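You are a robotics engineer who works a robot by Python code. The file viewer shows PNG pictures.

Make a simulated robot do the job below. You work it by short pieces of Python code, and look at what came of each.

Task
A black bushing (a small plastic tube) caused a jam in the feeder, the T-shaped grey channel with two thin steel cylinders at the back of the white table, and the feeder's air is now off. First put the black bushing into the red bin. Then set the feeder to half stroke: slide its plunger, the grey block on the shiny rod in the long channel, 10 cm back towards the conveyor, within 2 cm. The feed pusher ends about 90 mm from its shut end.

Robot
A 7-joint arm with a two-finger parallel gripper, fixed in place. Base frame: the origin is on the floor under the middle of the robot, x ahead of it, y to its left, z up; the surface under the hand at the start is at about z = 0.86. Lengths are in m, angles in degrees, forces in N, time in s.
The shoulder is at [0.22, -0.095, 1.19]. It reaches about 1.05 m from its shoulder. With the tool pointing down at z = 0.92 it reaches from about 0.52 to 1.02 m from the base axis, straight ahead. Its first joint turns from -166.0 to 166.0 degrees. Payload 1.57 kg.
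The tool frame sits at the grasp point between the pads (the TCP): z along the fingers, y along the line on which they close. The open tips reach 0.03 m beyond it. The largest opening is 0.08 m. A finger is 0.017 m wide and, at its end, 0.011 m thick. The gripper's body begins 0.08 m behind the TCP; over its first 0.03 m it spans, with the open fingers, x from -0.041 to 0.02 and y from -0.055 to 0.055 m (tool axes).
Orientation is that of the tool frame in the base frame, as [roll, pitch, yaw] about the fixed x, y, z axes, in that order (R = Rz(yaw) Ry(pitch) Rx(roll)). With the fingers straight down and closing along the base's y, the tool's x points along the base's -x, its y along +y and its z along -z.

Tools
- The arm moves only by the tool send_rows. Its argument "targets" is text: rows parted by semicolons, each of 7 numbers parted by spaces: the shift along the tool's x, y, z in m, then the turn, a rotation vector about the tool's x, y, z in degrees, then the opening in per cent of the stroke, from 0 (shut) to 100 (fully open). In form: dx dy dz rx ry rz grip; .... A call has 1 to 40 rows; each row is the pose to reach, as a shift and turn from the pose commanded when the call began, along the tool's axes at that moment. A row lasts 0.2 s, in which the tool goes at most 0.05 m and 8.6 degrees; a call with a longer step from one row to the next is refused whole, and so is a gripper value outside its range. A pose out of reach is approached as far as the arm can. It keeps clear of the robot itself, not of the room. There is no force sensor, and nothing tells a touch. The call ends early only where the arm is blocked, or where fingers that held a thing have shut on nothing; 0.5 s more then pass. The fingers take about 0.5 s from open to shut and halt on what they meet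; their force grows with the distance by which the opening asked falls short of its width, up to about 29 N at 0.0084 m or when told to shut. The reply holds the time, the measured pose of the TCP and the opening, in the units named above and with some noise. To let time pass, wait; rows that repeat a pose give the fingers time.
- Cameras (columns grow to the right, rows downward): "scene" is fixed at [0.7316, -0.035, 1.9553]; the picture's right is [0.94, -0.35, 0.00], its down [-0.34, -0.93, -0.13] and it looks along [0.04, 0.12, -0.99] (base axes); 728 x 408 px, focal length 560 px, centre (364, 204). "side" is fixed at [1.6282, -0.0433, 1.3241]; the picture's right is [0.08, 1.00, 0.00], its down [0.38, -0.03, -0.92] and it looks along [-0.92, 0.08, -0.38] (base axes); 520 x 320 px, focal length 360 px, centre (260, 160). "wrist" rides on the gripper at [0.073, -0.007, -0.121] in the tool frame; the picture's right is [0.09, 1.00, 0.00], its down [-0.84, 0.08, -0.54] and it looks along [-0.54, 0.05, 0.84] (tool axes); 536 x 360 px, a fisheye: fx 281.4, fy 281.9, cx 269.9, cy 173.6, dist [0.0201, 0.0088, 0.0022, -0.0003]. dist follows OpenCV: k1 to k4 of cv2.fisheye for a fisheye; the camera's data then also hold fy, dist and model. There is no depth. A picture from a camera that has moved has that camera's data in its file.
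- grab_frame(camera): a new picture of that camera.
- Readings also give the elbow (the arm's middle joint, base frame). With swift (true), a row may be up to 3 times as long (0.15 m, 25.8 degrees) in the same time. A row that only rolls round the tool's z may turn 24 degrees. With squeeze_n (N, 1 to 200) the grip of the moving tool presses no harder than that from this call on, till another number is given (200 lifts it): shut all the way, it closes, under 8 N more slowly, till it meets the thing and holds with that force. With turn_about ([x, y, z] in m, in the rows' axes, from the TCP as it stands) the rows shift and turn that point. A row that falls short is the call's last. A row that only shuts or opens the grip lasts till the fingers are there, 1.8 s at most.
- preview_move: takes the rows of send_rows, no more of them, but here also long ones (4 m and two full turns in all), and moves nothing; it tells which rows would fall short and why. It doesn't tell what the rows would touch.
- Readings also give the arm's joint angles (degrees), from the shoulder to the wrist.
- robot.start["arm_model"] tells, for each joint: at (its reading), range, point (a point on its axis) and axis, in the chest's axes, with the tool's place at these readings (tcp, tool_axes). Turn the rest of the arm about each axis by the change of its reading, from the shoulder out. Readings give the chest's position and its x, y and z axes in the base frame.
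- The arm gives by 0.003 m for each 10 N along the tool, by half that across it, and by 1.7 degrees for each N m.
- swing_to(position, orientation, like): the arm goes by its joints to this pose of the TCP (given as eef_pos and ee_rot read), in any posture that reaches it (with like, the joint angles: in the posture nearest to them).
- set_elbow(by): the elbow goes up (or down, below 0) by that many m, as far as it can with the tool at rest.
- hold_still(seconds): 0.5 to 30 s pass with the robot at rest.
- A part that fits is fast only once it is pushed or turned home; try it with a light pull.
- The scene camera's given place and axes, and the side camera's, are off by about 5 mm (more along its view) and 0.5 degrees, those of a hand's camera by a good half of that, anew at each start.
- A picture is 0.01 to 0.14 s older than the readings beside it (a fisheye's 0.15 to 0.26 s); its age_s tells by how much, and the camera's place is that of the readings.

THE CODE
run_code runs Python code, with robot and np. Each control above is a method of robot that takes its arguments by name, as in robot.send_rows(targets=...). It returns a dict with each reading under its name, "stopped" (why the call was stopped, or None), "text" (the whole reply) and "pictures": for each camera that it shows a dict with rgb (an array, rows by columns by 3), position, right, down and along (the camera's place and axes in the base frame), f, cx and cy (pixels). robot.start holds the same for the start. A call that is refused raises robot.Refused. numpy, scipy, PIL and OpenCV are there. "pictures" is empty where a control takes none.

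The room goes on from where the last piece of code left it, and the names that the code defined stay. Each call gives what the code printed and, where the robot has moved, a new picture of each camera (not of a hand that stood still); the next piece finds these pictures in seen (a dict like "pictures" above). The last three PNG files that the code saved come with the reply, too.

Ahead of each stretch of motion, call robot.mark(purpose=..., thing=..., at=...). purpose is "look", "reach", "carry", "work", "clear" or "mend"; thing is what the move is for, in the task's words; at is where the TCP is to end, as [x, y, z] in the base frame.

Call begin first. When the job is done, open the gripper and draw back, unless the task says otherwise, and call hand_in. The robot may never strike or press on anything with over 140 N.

Request:
begin()

```text
The code runs in /workdir/runs/start0.
time: 0.0
eef_pos: [0.4245, 0.2285, 1.1931]
ee_rot: [179.9, 0.0, -180.0]
width: 0.08
joint angles: [-55.7, 1.7, 2.1, 126.1, -16.5, 61.0, 41.5]
elbow: [0.2484, -0.0483, 1.6221]
chest position: [0.2204, 0.0009, 1.1898]
chest axes: [[1.0, -0.0002, -0.0007], [0.0002, 1.0, 0.0001], [0.0007, -0.0001, 1.0]]
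at 0 s; pictures: scene, wrist, side
```

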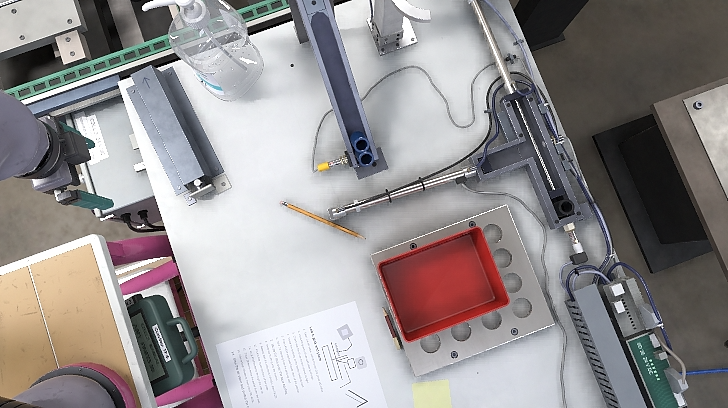

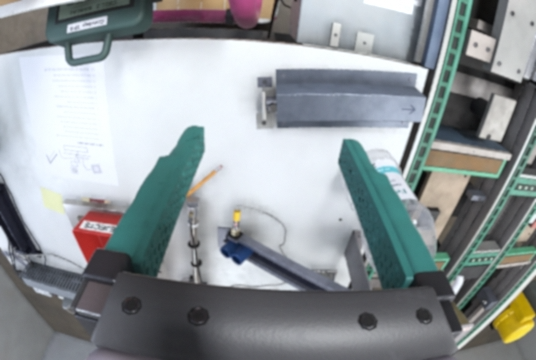

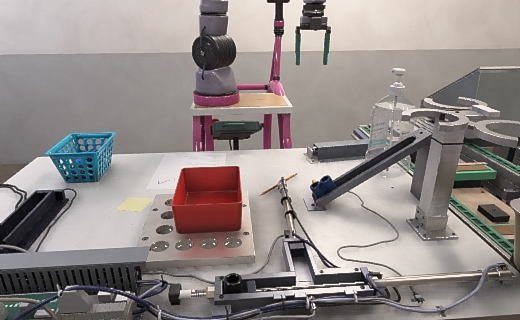

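```python
from PIL import Image
import cv2
print(robot.start.keys())
print(robot.start['arm_model'])
P=robot.start['pictures']
for k,v in P.items():
    print(k,{a:b for a,b in v.items() if a!='rgb'})
def crop(p,box,s,name):
    im=Image.fromarray(p['rgb'] if isinstance(p,dict) else p).crop(box)
    im=im.resize((im.width*s,im.height*s),Image.BICUBIC); im.save(name)
crop(P['scene'],(440,60,640,280),5,'a.png')
crop(P['side'],(160,220,420,320),5,'b.png')
```

```text
dict_keys(['stopped', 'text', 'time', 'eef_pos', 'ee_rot', 'width', 'joint angles', 'elbow', 'chest position', 'chest axes', 'pictures', 'arm_model'])
{'at': [-55.75, 1.75, 2.07, 126.1, -16.5, 61.01, 41.46], 'range': [[-164.0, 164.0], [-84.0, 118.0], [-147.0, 147.0], [2.0, 147.0], [-164.0, 164.0], [-164.0, 164.0], [-172.0, 172.0]], 'point': [[-0.0008, -0.0949, -0.1494], [-0.0009, -0.0949, 0.0006], [0.0013, -0.0916, 0.131], [0.0279, -0.0496, 0.4338], [0.093, 0.0539, 0.3902], [0.2032, 0.2291, 0.2295], [0.2032, 0.2291, 0.1595]], 'axis': [[0.0007, -0.0001, -1.0], [-0.8266, 0.5628, -0.0006], [0.0164, 0.0252, 0.9995], [-0.8463, 0.5326, 0.0005], [0.4205, 0.6686, -0.6133], [-0.5728, 0.6491, -0.5006], [0.0007, 0.0, -1.0]], 'slides': [False, False, False, False, False, False, False], 'tcp': [0.2033, 0.2291, 0.0045], 'tool_axes': [[-1.0, 0.0002, -0.0007], [0.0002, 1.0, 0.0], [0.0007, 0.0, -1.0]]}
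scene {'position': array([ 0.7316, -0.035 ,  1.9553]), 'right': array([ 0.9376, -0.3477,  0.    ]), 'down': array([-0.345 , -0.9302, -0.1252]), 'along': array([ 0.0435,  0.1174, -0.9921]), 'f': 560.5, 'cx': 364.0, 'cy': 204.0, 'age_s': 0.047}
wrist {'position': array([0.3526, 0.223 , 1.3152]), 'right': array([-0.0918,  0.9958, -0.0015]), 'down': array([0.8379, 0.078 , 0.5402]), 'along': array([ 0.538 ,  0.0484, -0.8416]), 'f': 281.4, 'cx': 269.9, 'cy': 173.6, 'fy': 281.9, 'dist': array([ 0.0201,  0.0088,  0.0022, -0.0003]), 'model': 'fisheye', 'age_s': 0.188}
side {'position': array([ 1.6282, -0.0433,  1.3241]), 'right': array([0.0812, 0.9967, 0.    ]), 'down': array([ 0.3795, -0.0309, -0.9247]), 'along': array([-0.9216,  0.0751, -0.3808]), 'f': 360.0, 'cx': 260.0, 'cy': 160.0, 'age_s': 0.033}
at 0 s; pictures: a.png, b.png
```

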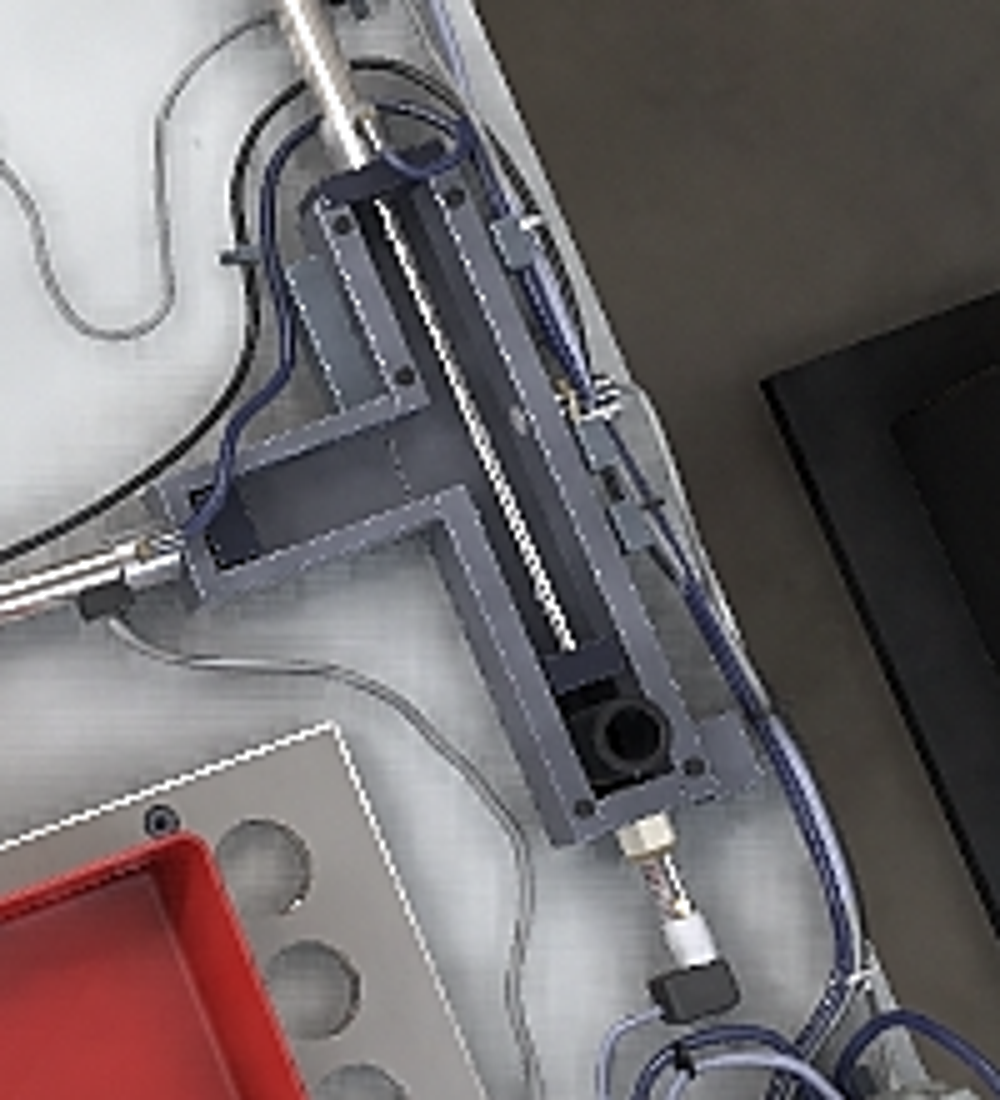

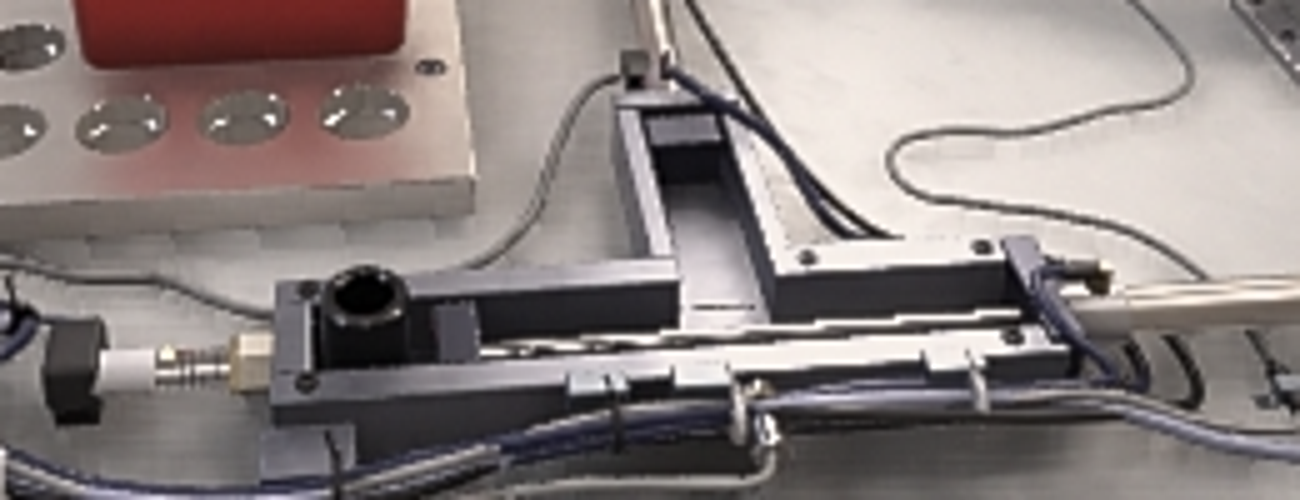

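```python
def grab(cam,n=1):
    ims=[]
    for i in range(n):
        r=robot.grab_frame(camera=cam); p=r['pictures'][cam]; ims.append(p['rgb'].astype(float))
    p=dict(p); p['rgb']=np.clip(np.mean(ims,0),0,255).astype(np.uint8); return p
S=grab('scene',5); D=grab('side',5)
def gam(a,g=0.6): return (255*(a/255.)**g).astype(np.uint8)
def crop(p,box,s,name,g=1.0):
    a=p['rgb'] if isinstance(p,dict) else p
    im=Image.fromarray(gam(a,g)).crop(box)
    im=im.resize((im.width*s,im.height*s),Image.BICUBIC); im.save(name)
crop(S,(530,170,600,240),14,'a.png',0.6)
crop(D,(200,260,280,320),14,'b.png',0.6)
crop(S,(0,0,728,408),2,'c.png',0.8)
```

```text
at 0 s; pictures: a.png, b.png, c.png
```

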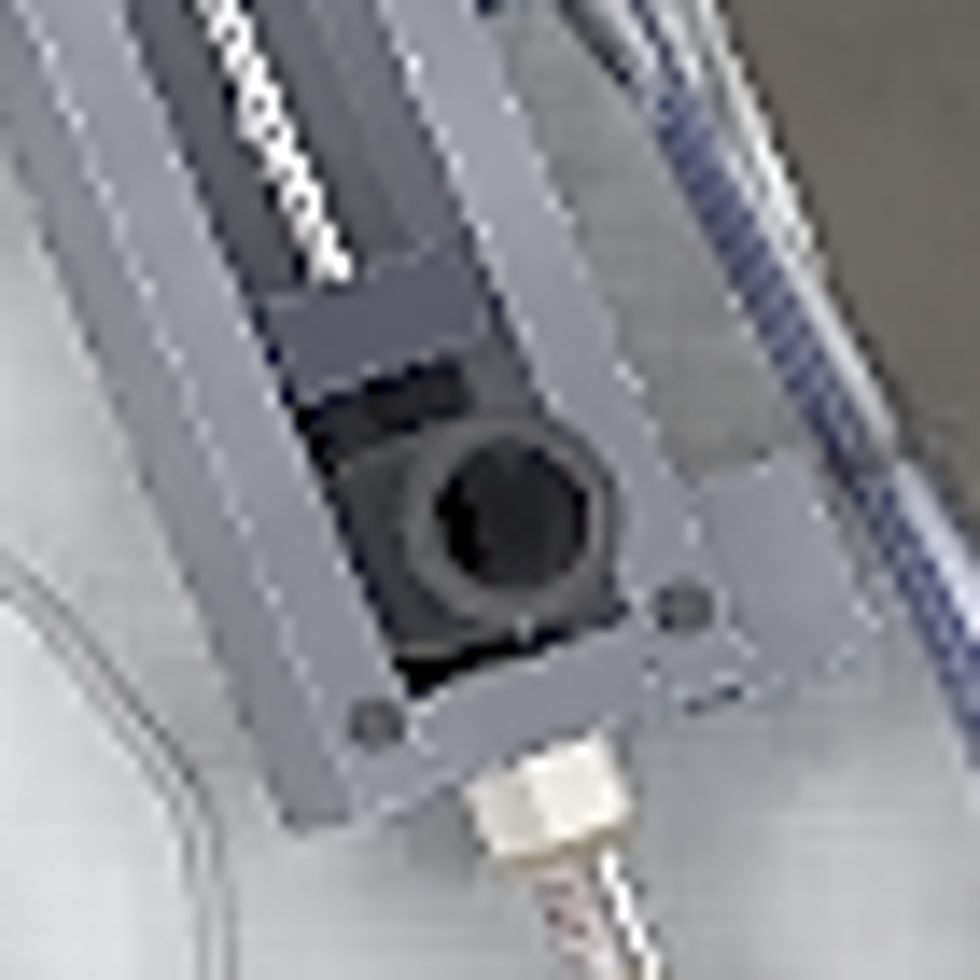

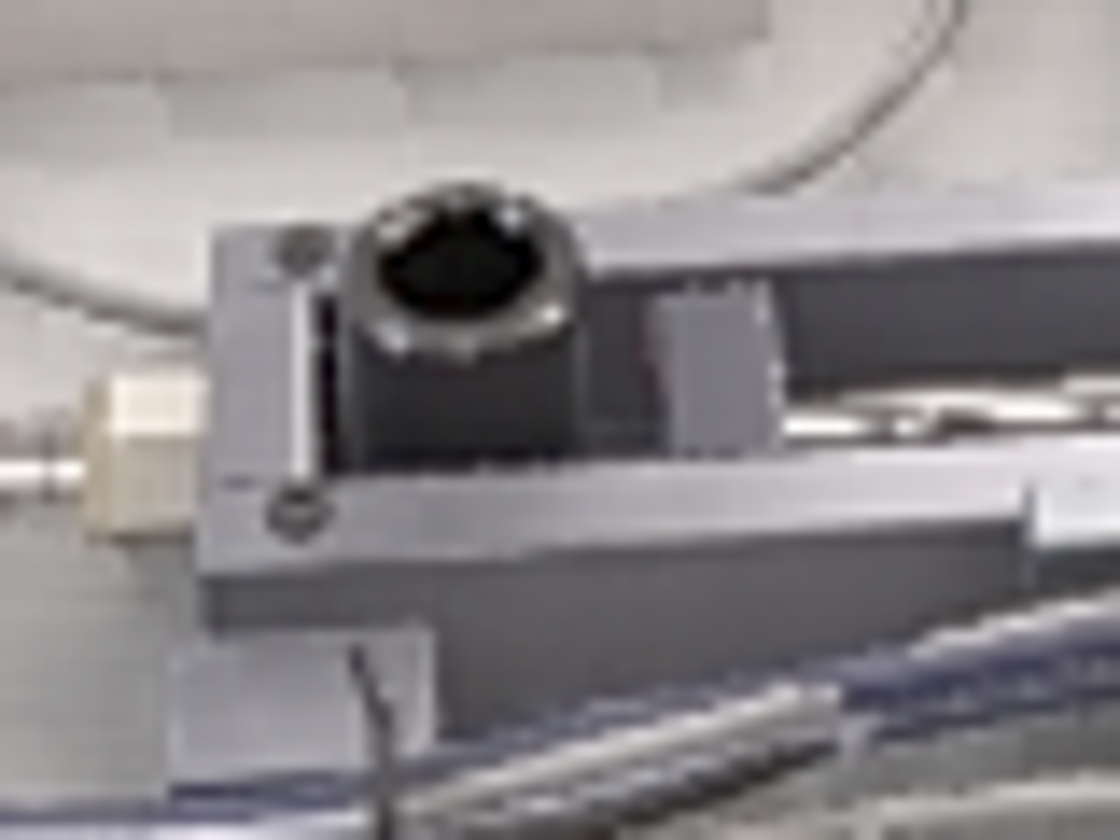

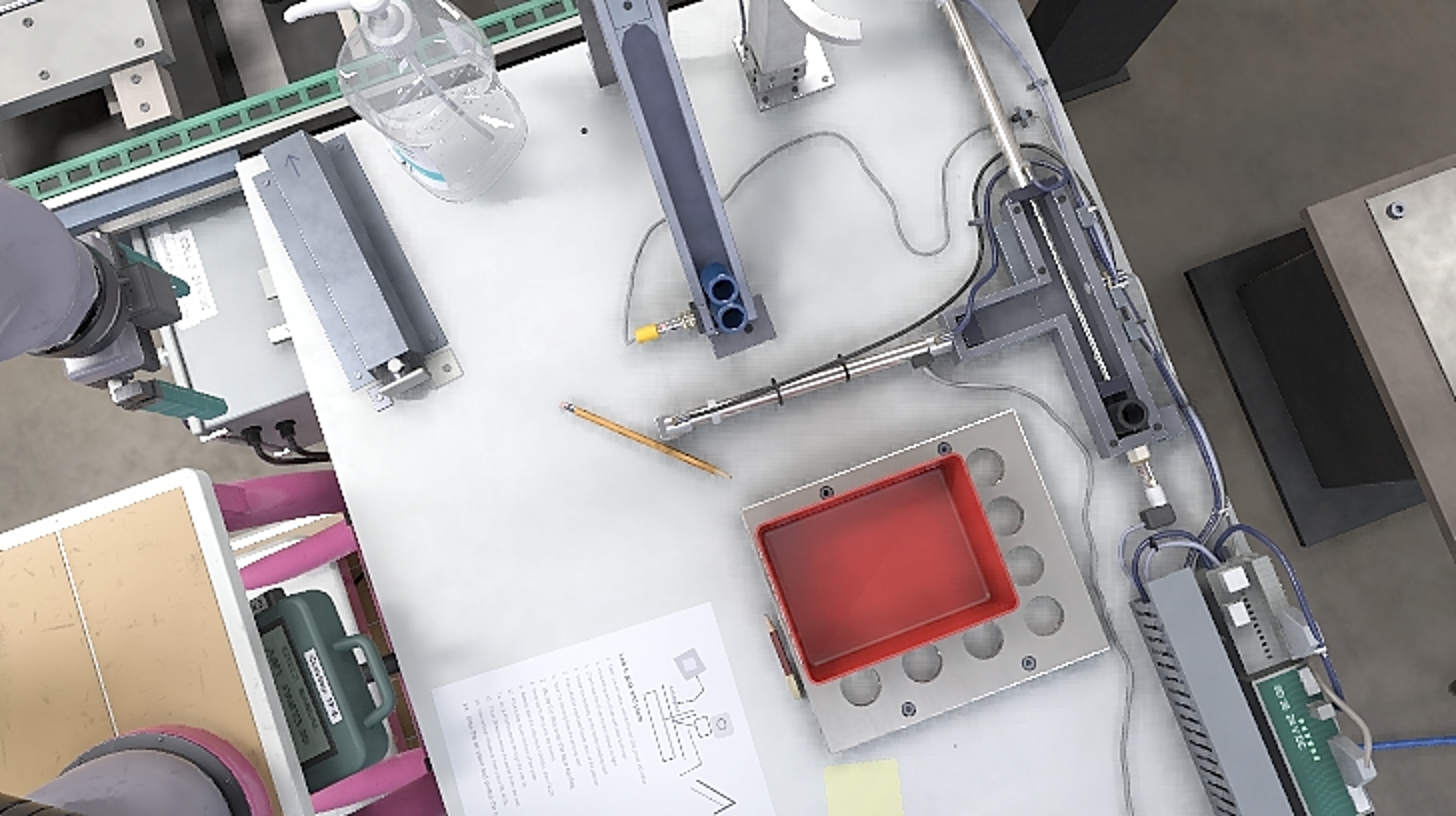

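```python
def ray(p,u,v):
    if p.get('model')=='fisheye':
        K=np.array([[p['f'],0,p['cx']],[0,p['fy'],p['cy']],[0,0,1.]])
        x,y=cv2.fisheye.undistortPoints(np.array([[[u,v]]],float),K,np.array(p['dist']))[0,0]
    else:
        x=(u-p['cx'])/p['f']; y=(v-p['cy'])/p['f']
    d=x*p['right']+y*p['down']+p['along']; return np.array(p['position']),d/np.linalg.norm(d)
def proj(p,X):
    X=np.atleast_2d(X)-p['position']; c=np.stack([X@p['right'],X@p['down'],X@p['along']],1)
    if p.get('model')=='fisheye':
        r=np.hypot(c[:,0],c[:,1]); th=np.arctan2(r,c[:,2]); k=p['dist']
        td=th*(1+k[0]*th**2+k[1]*th**4+k[2]*th**6+k[3]*th**8)
        return np.stack([p['cx']+p['f']*td*c[:,0]/r,p['cy']+p['fy']*td*c[:,1]/r],1)
    return np.stack([p['cx']+p['f']*c[:,0]/c[:,2],p['cy']+p['f']*c[:,1]/c[:,2]],1)
def tri(*rs):
    A=np.zeros((3,3));b=np.zeros(3)
    for o,d in rs:
        M=np.eye(3)-np.outer(d,d);A+=M;b+=M@o
    X=np.linalg.solve(A,b)
    return X,[np.linalg.norm(np.cross(X-o,d)) for o,d in rs]
def onz(p,u,v,z):
    o,d=ray(p,u,v); return o+d*(z-o[2])/d[2]
np.set_printoptions(precision=4,suppress=True)
s14=lambda u,v:(530+u/14,170+v/14); d14=lambda u,v:(200+u/14,260+v/14)
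s5=lambda u,v:(440+u/5,60+v/5); d5=lambda u,v:(160+u/5,220+v/5)
F={'screw_in':(s14(376,722),d14(301,251)),'screw_out':(s14(682,607),d14(299,513)),
'bush':(s14(512,517),d14(461,263)),'plunger':(s14(374,323),d14(720,375)),
'screwT':(s5(405,377),d5(808,258)),'screw_in2':(s5(343,223),d5(983,246)),'screw_out2':(s5(455,197),d5(1012,336)),
'platescrew':(s5(161,821),d5(430,67)),'platecorner':(s5(333,723),d5(473,177)),
'hole1':(s5(262,865),d5(365,112)),
'bin_far_left':((962/2,452/2),(242,204)),'bin_far_right':((1020/2,607/2),(172,206)),'bin_near_left':((755/2,527/2),(239,166)),'bin_near_r':((811/2,686/2),(181,168))}
for k,(a,b) in F.items():
    print(k,*tri(ray(S,*a),ray(D,*b)))
```

```text
screw_in [ 1.1128 -0.0693  0.8868] [np.float64(0.0006156224002543578), np.float64(0.0006156224002543308)]
screw_out [ 1.1582 -0.069   0.8867] [np.float64(0.00035011779337214613), np.float64(0.0003501177933721365)]
bush [ 1.1351 -0.0492  0.9026] [np.float64(0.00027882494398621564), np.float64(0.0002788249439862176)]
plunger [ 1.1352 -0.0179  0.8832] [np.float64(0.00017640962713670242), np.float64(0.00017640962713668412)]
screwT [1.1122 0.1111 0.8881] [np.float64(0.00017196526184230866), np.float64(0.0001719652618423392)]
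screw_in2 [1.1123 0.1762 0.8894] [np.float64(0.0004925090739460793), np.float64(0.0004925090739460521)]
screw_out2 [1.1578 0.171  0.8888] [np.float64(0.0003315595583816863), np.float64(0.0003315595583816512)]
platescrew [ 0.9612 -0.0183  0.876 ] [np.float64(0.0014009080024237), np.float64(0.001400908002423692)]
platecorner [ 1.0382 -0.0053  0.8751] [np.float64(0.0007196364416981669), np.float64(0.0007196364416981695)]
hole1 [ 0.9916 -0.0473  0.8755] [np.float64(0.0010840966871314807), np.float64(0.0010840966871314738)]
bin_far_left [ 0.9595 -0.0268  0.9485] [np.float64(0.00017399721668518117), np.float64(0.00017399721668517437)]
bin_far_right [ 0.9564 -0.1727  0.9487] [np.float64(0.0004071297476815045), np.float64(0.00040712974768141407)]
bin_near_left [ 0.761  -0.0263  0.9506] [np.float64(0.0015361455729782261), np.float64(0.0015361455729782287)]
bin_near_r [ 0.7588 -0.1749  0.949 ] [np.float64(0.003151947162263572), np.float64(0.0031519471622636183)]
at 0 s; pictures: none, as the robot has not moved
```

```python
from scipy.spatial.transform import Rotation as Rot, Slerp
def Rtool(tilt,yaw=0):
    a=np.radians(tilt)
    R=np.array([[-np.cos(a),0,-np.sin(a)],[0,1,0],[np.sin(a),0,-np.cos(a)]]).T
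    return Rot.from_euler('z',yaw,degrees=True).as_matrix()@R
cmd_p=np.array(robot.start['eef_pos']); cmd_R=Rot.from_euler('xyz',robot.start['ee_rot'],degrees=True).as_matrix()
def rows(poses):
    out=[]
    for p,R,g in poses:
        d=cmd_R.T@(np.array(p)-cmd_p); rv=Rot.from_matrix(cmd_R.T@R).as_rotvec(degrees=True)
        out.append(' '.join('%.5f'%x for x in d)+' '+' '.join('%.3f'%x for x in rv)+' %.1f'%g)
    return '; '.join(out)
for tilt in (15,20,25,30,35):
    R=Rtool(tilt)
    for nm,tip in (('above',[1.135,-0.049,0.96]),('grasp',[1.139,-0.049,0.893]),('pushend',[1.14,0.065,0.876]),('pushup',[1.135,0.06,0.92])):
        p=np.array(tip)-0.03*R[:,2]
        r=robot.preview_move(targets=rows([([0.9,0,1.1],R,60),(p,R,60)]))
        print(tilt,nm,r['text'][:400].replace('\n',' | '))
crop(D,(280,0,350,80),10,'a.png',0.7)
crop(S,(0,80,140,230),7,'b.png',0.7)
crop(P['wrist'],(0,0,536,360),2,'c.png',0.8)
```

```text
15 above would fall short: row 2 (row 2: the arm is stretched; short by 0.033 m and 0.0 degrees; no clear posture reaches the last pose from here; it does with the tool turned by [0.0, -30.0, 0.0] degrees about the base axes)
15 grasp would fall short: row 2 (row 2: the arm is stretched; short by 0.042 m and 0.0 degrees; no clear posture reaches the last pose from here; it does with the tool turned by [0.0, -30.0, 0.0] degrees about the base axes)
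15 pushend would fall short: row 2 (row 2: the arm is stretched; short by 0.059 m and 0.0 degrees; no clear posture reaches the last pose from here)
15 pushup would fall short: row 2 (row 2: the arm is stretched; short by 0.048 m and 0.0 degrees; no clear posture reaches the last pose from here)
20 above would fall short: row 2 (row 2: the arm is stretched; short by 0.008 m and 0.0 degrees; no clear posture reaches the last pose from here; it does with the tool turned by [20.0, -21.0, 7.0] degrees about the base axes)
20 grasp would fall short: row 2 (row 2: the arm is stretched; short by 0.016 m and 0.0 degrees; no clear posture reaches the last pose from here; it does with the tool turned by [0.0, -30.0, 0.0] degrees about the base axes)
20 pushend would fall short: row 2 (row 2: the arm is stretched; short by 0.034 m and 0.0 degrees; no clear posture reaches the last pose from here)
20 pushup would fall short: row 2 (row 2: the arm is stretched; short by 0.023 m and 0.0 degrees; no clear posture reaches the last pose from here; it does with the tool turned by [0.0, -30.0, 0.0] degrees about the base axes)
25 above every row is in reach
25 grasp every row is in reach
25 pushend would fall short: row 2 (row 2: the arm is stretched; short by 0.01 m and 0.0 degrees; no clear posture reaches the last pose from here; it does with the tool turned by [0.0, -30.0, 0.0] degrees about the base axes)
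25 pushup every row is in reach
30 above every row is in reach
30 grasp every row is in reach
30 pushend every row is in reach
30 pushup every row is in reach
35 above every row is in reach
35 grasp every row is in reach
35 pushend every row is in reach
35 pushup every row is in reach
at 0 s; pictures: scene, wrist, side, a.png, b.png, c.png
```

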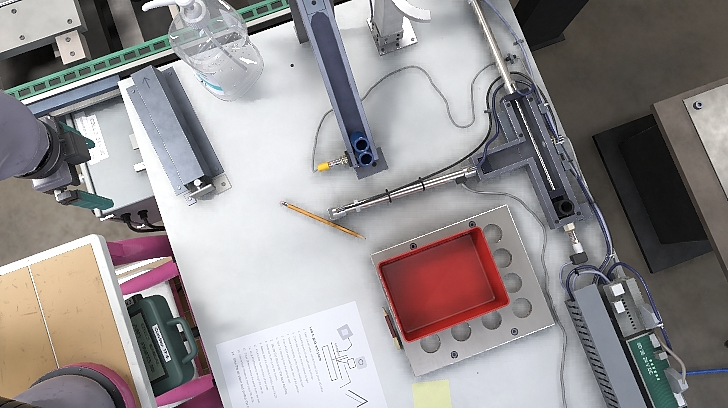

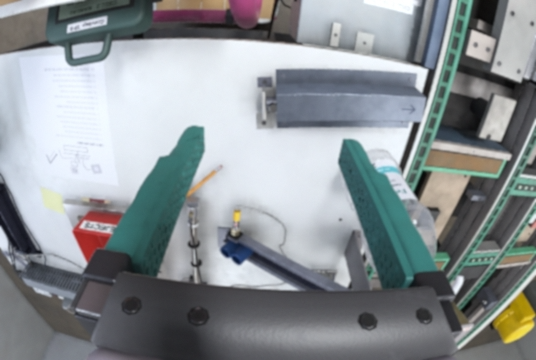

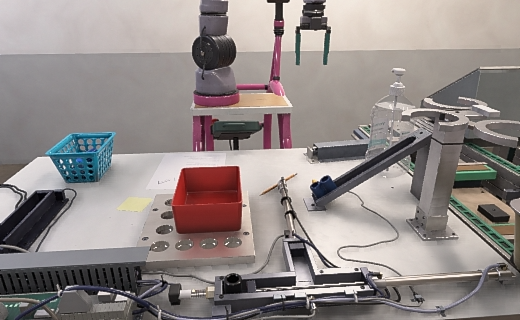

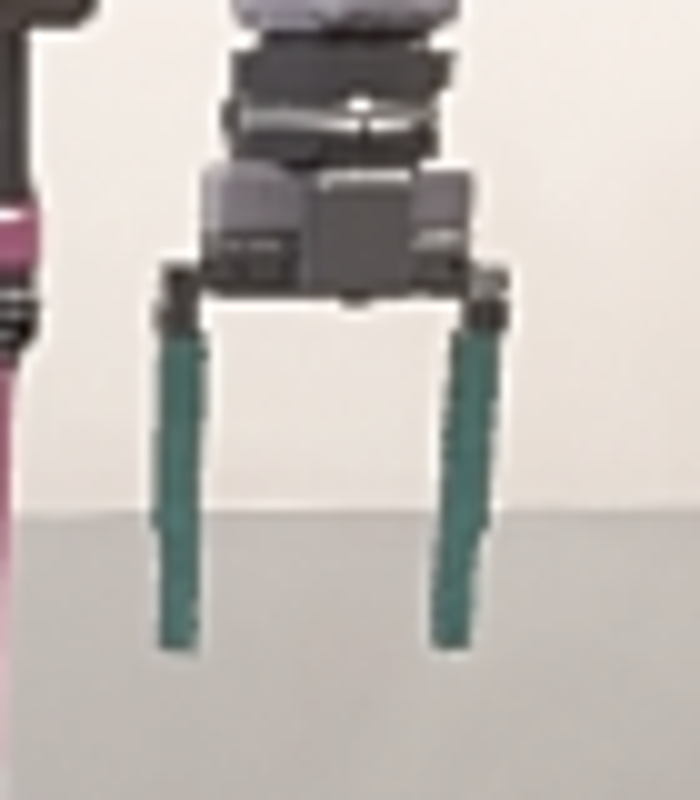

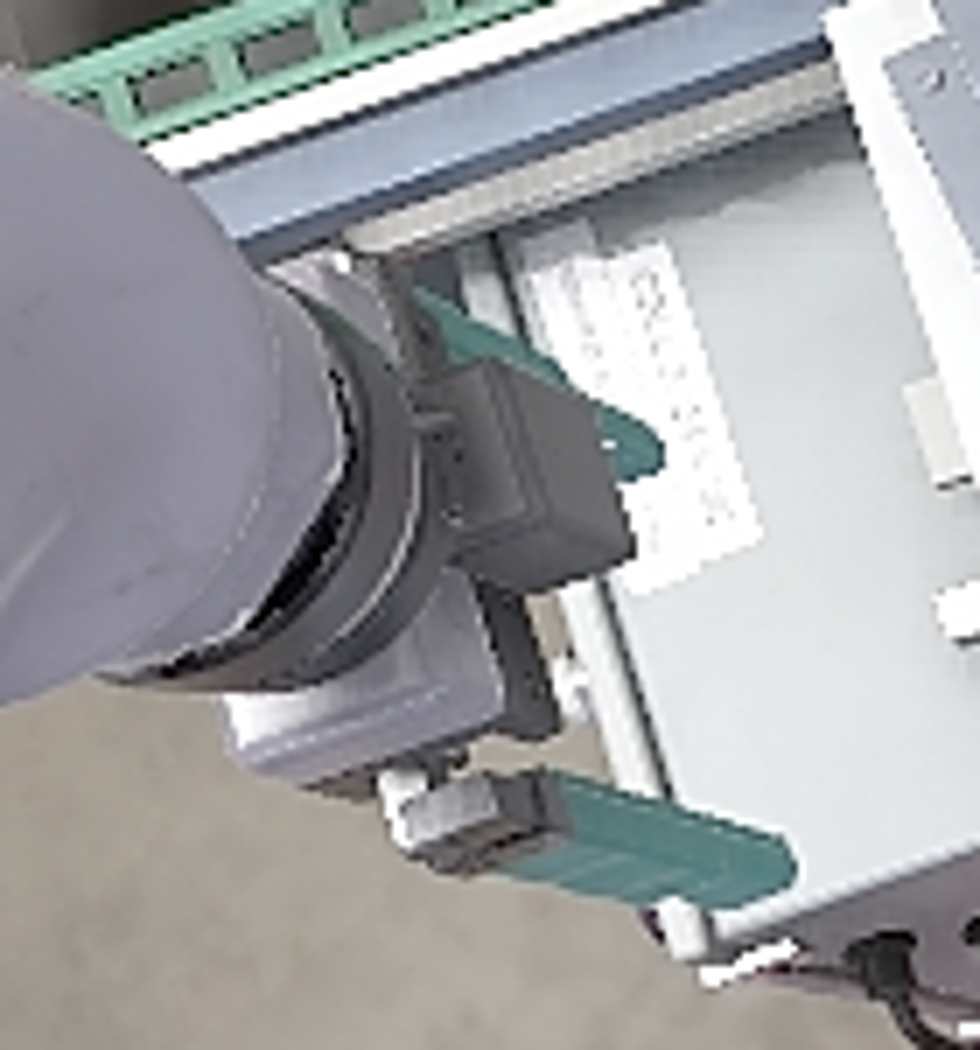

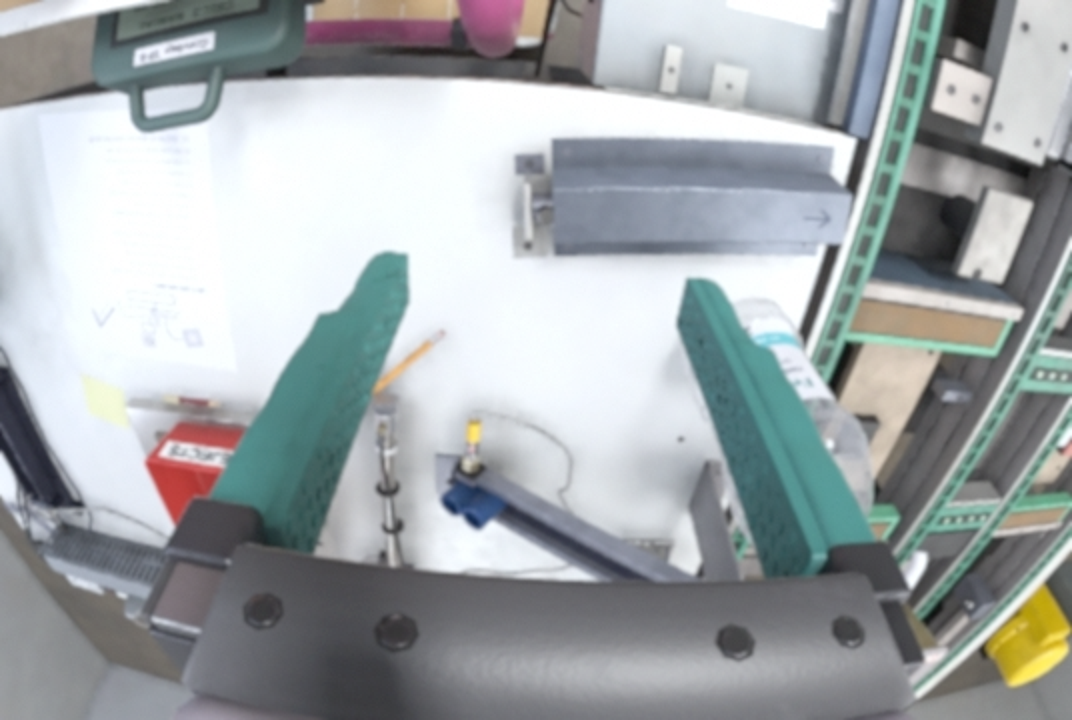

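```python
from scipy.interpolate import CubicSpline, PchipInterpolator
cmd_g=100.
LOG=[]
def bez(pts,n=400):
    pts=np.array(pts,float); t=np.linspace(0,1,n)[:,None,None]; Q=np.repeat(pts[None],n,0)
    while Q.shape[1]>1: Q=(1-t)*Q[:,:-1]+t*Q[:,1:]
    return Q[:,0]
def prof(n,r=0.3):
    t=np.linspace(0,1,1001); v=np.minimum(1,np.minimum(t/r,(1-t)/r))+0.08; s=np.cumsum(v); s=(s-s[0])/(s[-1]-s[0])
    return np.interp(np.arange(1,n+1)/n,t,s)
def plan(curve,R1,g1,step=0.04,nmin=3,gspan=(0,1),rspan=(0,1)):
    L=np.r_[0,np.cumsum(np.linalg.norm(np.diff(curve,axis=0),axis=1))]
    ang=Rot.from_matrix(cmd_R.T@R1).magnitude()*180/np.pi
    n=max(nmin,int(np.ceil(1.4*L[-1]/step)),int(np.ceil(1.4*ang/7/(rspan[1]-rspan[0]))))
    sl=Slerp([0,1],Rot.from_matrix([cmd_R,R1])); out=[]
    for s in prof(n):
        p=np.array([np.interp(s*L[-1],L,curve[:,i]) for i in range(3)])
        out.append((p,sl(np.interp(s,rspan,(0,1))).as_matrix(),np.interp(s,gspan,(cmd_g,g1))))
    return out
def go(poses,**kw):
    global cmd_p,cmd_R,cmd_g
    r=robot.send_rows(targets=rows(poses),**kw)
    cmd_p,cmd_R,cmd_g=np.array(poses[-1][0]),poses[-1][1],poses[-1][2]
    print(r['stopped'],r['text']); LOG.append(r); return r
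R30=Rtool(30)
pre=np.array([1.128,-0.049,0.94])-0.03*R30[:,2]
ps=plan(bez([cmd_p,[0.98,-0.03,1.13],pre]),R30,62,step=0.047)
pv=robot.preview_move(targets=rows(ps))['text']; print(len(ps),pv)
if pv.startswith('every'):
    robot.mark(purpose='reach',thing='black bushing',at=list(map(float,pre)))
    r=go(ps)
```

```text
24 every row is in reach
None time: 5.3
eef_pos: [1.1134, -0.047, 0.9653]
ee_rot: [-179.7, 29.7, -179.8]
width: 0.0504
joint angles: [-5.1, 69.4, -4.1, 48.2, -7.3, 37.9, -6.9]
elbow: [0.6399, -0.0587, 1.306]
joints allow a turn about the tool's z of: [210.0, -180.0]
chest position: [0.2215, -0.0005, 1.1893]
chest axes: [[1.0, 0.0, -0.0013], [0.0, 1.0, 0.0004], [0.0013, -0.0004, 1.0]]
at 5 s; pictures: scene, wrist, side
```

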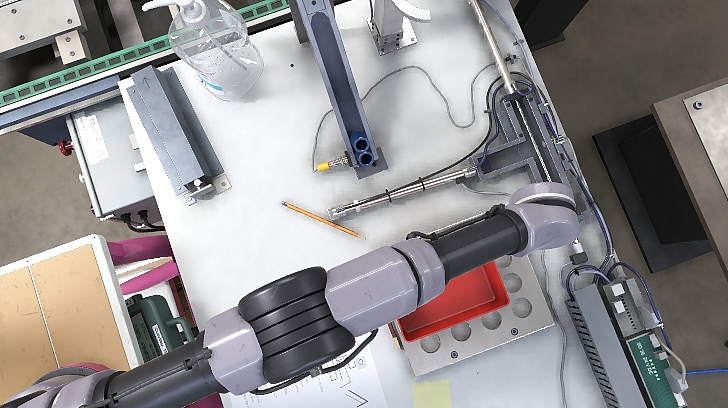

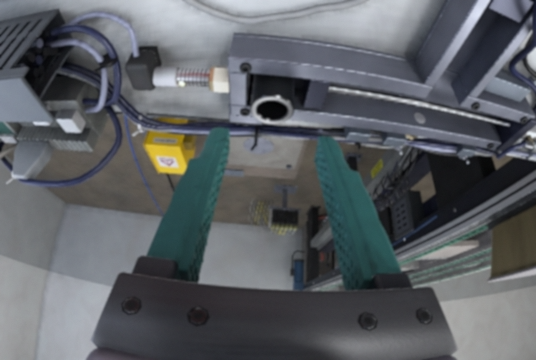

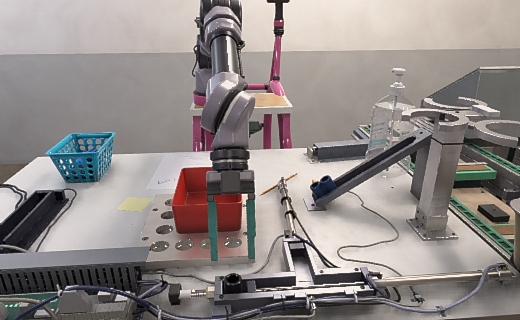

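```python
W1=grab('wrist',4); D1=grab('side',4)
rr=[robot.grab_frame(camera='wrist') for i in range(5)]
for q in rr: print(q.get('eef_pos'),q.get('ee_rot'),q['pictures']['wrist']['position'],q['pictures']['wrist']['along'])
from PIL import ImageDraw
def overlay(p,box,s,name,pts=(),lines=(),g=0.65):
    im=Image.fromarray(gam(p['rgb'],g)).crop(box); im=im.resize((im.width*s,im.height*s),Image.BICUBIC); d=ImageDraw.Draw(im)
    for X in pts:
        u,v=(proj(p,X)[0]-box[:2])*s; d.line([u-6,v,u+6,v],fill='red'); d.line([u,v-6,u,v+6],fill='red')
    for Ln in lines:
        uv=(proj(p,np.array(Ln))-box[:2])*s; d.line([tuple(x) for x in uv],fill='yellow')
    im.save(name)
T={k:tri(ray(S,*a),ray(D,*b))[0] for k,(a,b) in F.items()}
def tips(r):
    p=np.array(r['eef_pos']);R=Rot.from_euler('xyz',r['ee_rot'],degrees=True).as_matrix();w=r['width']/2
    return [[p+R@np.array([x,sg*y,0.03]) for x,y in((-.0085,w),(.0085,w),(.0085,w+.011),(-.0085,w+.011),(-.0085,w))] for sg in(1,-1)]
circ=[T['bush']+0.0145*np.array([np.cos(t),np.sin(t),0]) for t in np.linspace(0,2*np.pi,30)]
overlay(W1,(190,20,360,170),6,'a.png',list(T.values()),tips(r)+[circ])
overlay(D1,(190,230,290,310),10,'b.png',list(T.values()),tips(r)+[circ])
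overlay(W1,(370,20,536,170),6,'c.png',list(T.values()))
```

```text
None None [ 0.9891 -0.0556  1.0353] [ 0.8864  0.048  -0.4603]
None None [ 0.9891 -0.0556  1.0353] [ 0.8864  0.048  -0.4603]
None None [ 0.9891 -0.0556  1.0353] [ 0.8864  0.048  -0.4603]
None None [ 0.9891 -0.0556  1.0353] [ 0.8864  0.048  -0.4603]
None None [ 0.9891 -0.0556  1.0353] [ 0.8864  0.048  -0.4603]
at 5 s; pictures: a.png, b.png, c.png
```

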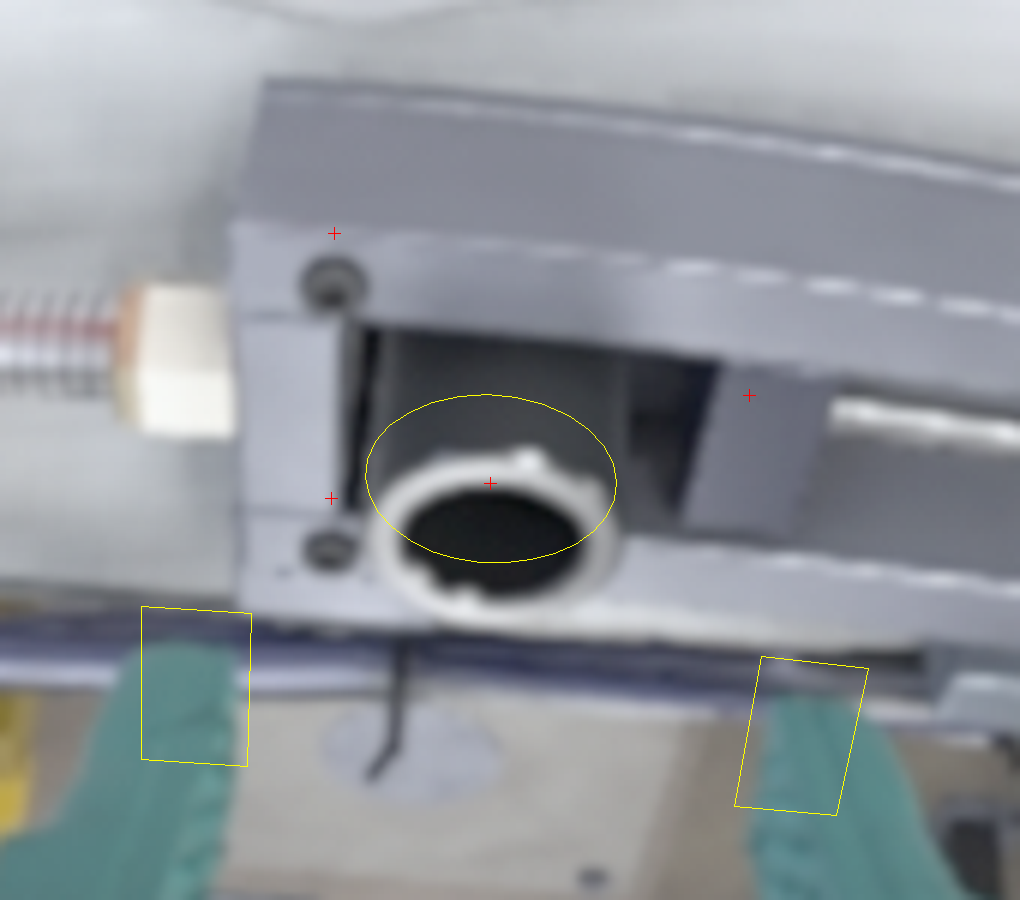

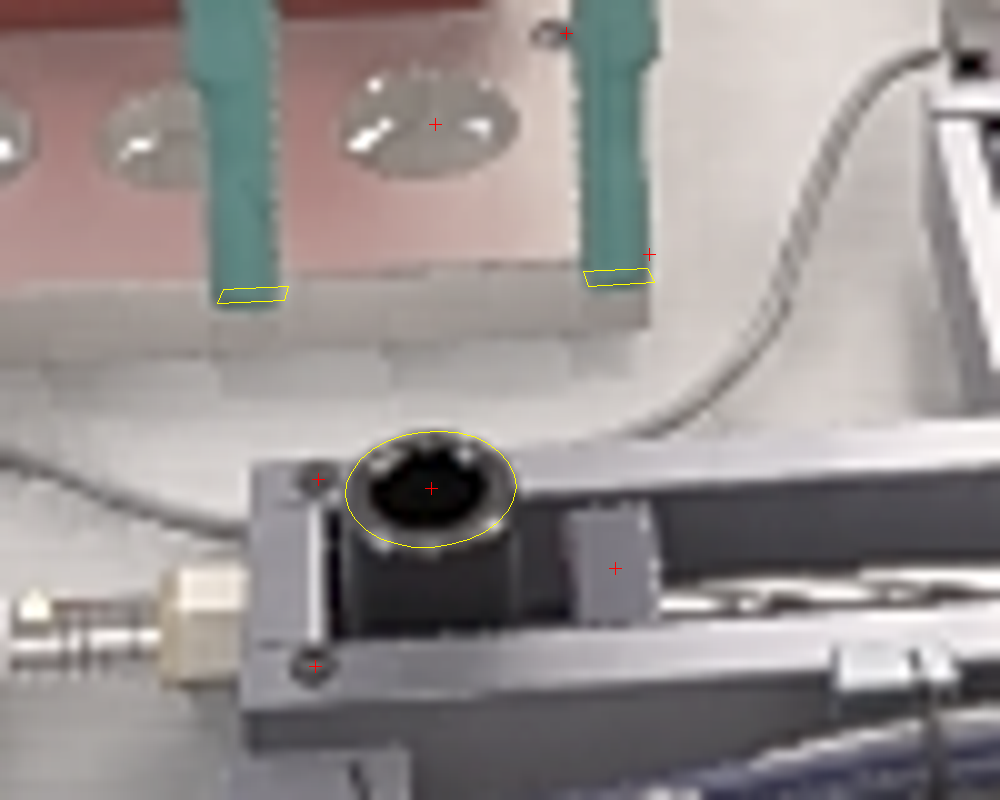

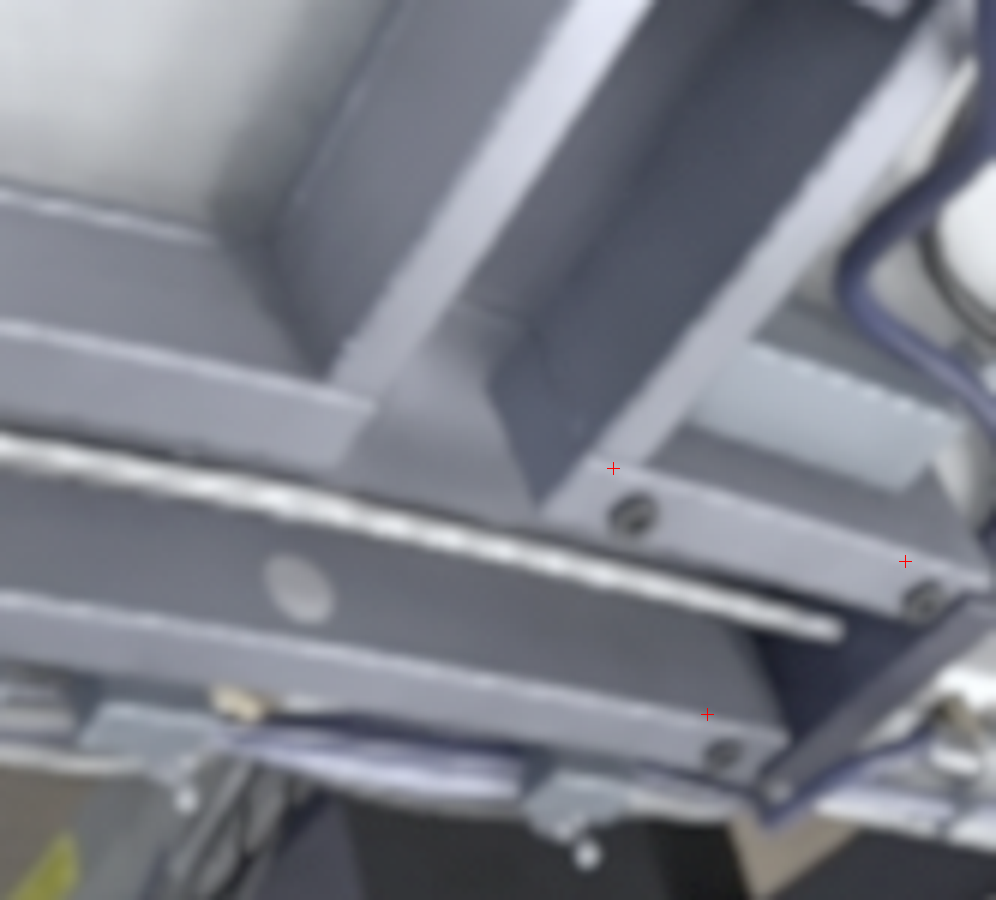

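```python
W0=P['wrist']
crop(W0,(170,60,370,280),5,'a.png',1.0)
crop(S,(160,50,390,250),5,'b.png',0.9)
crop(D,(240,130,400,220),7,'c.png',0.9)
```

```text
at 5 s; pictures: a.png, b.png, c.png
```

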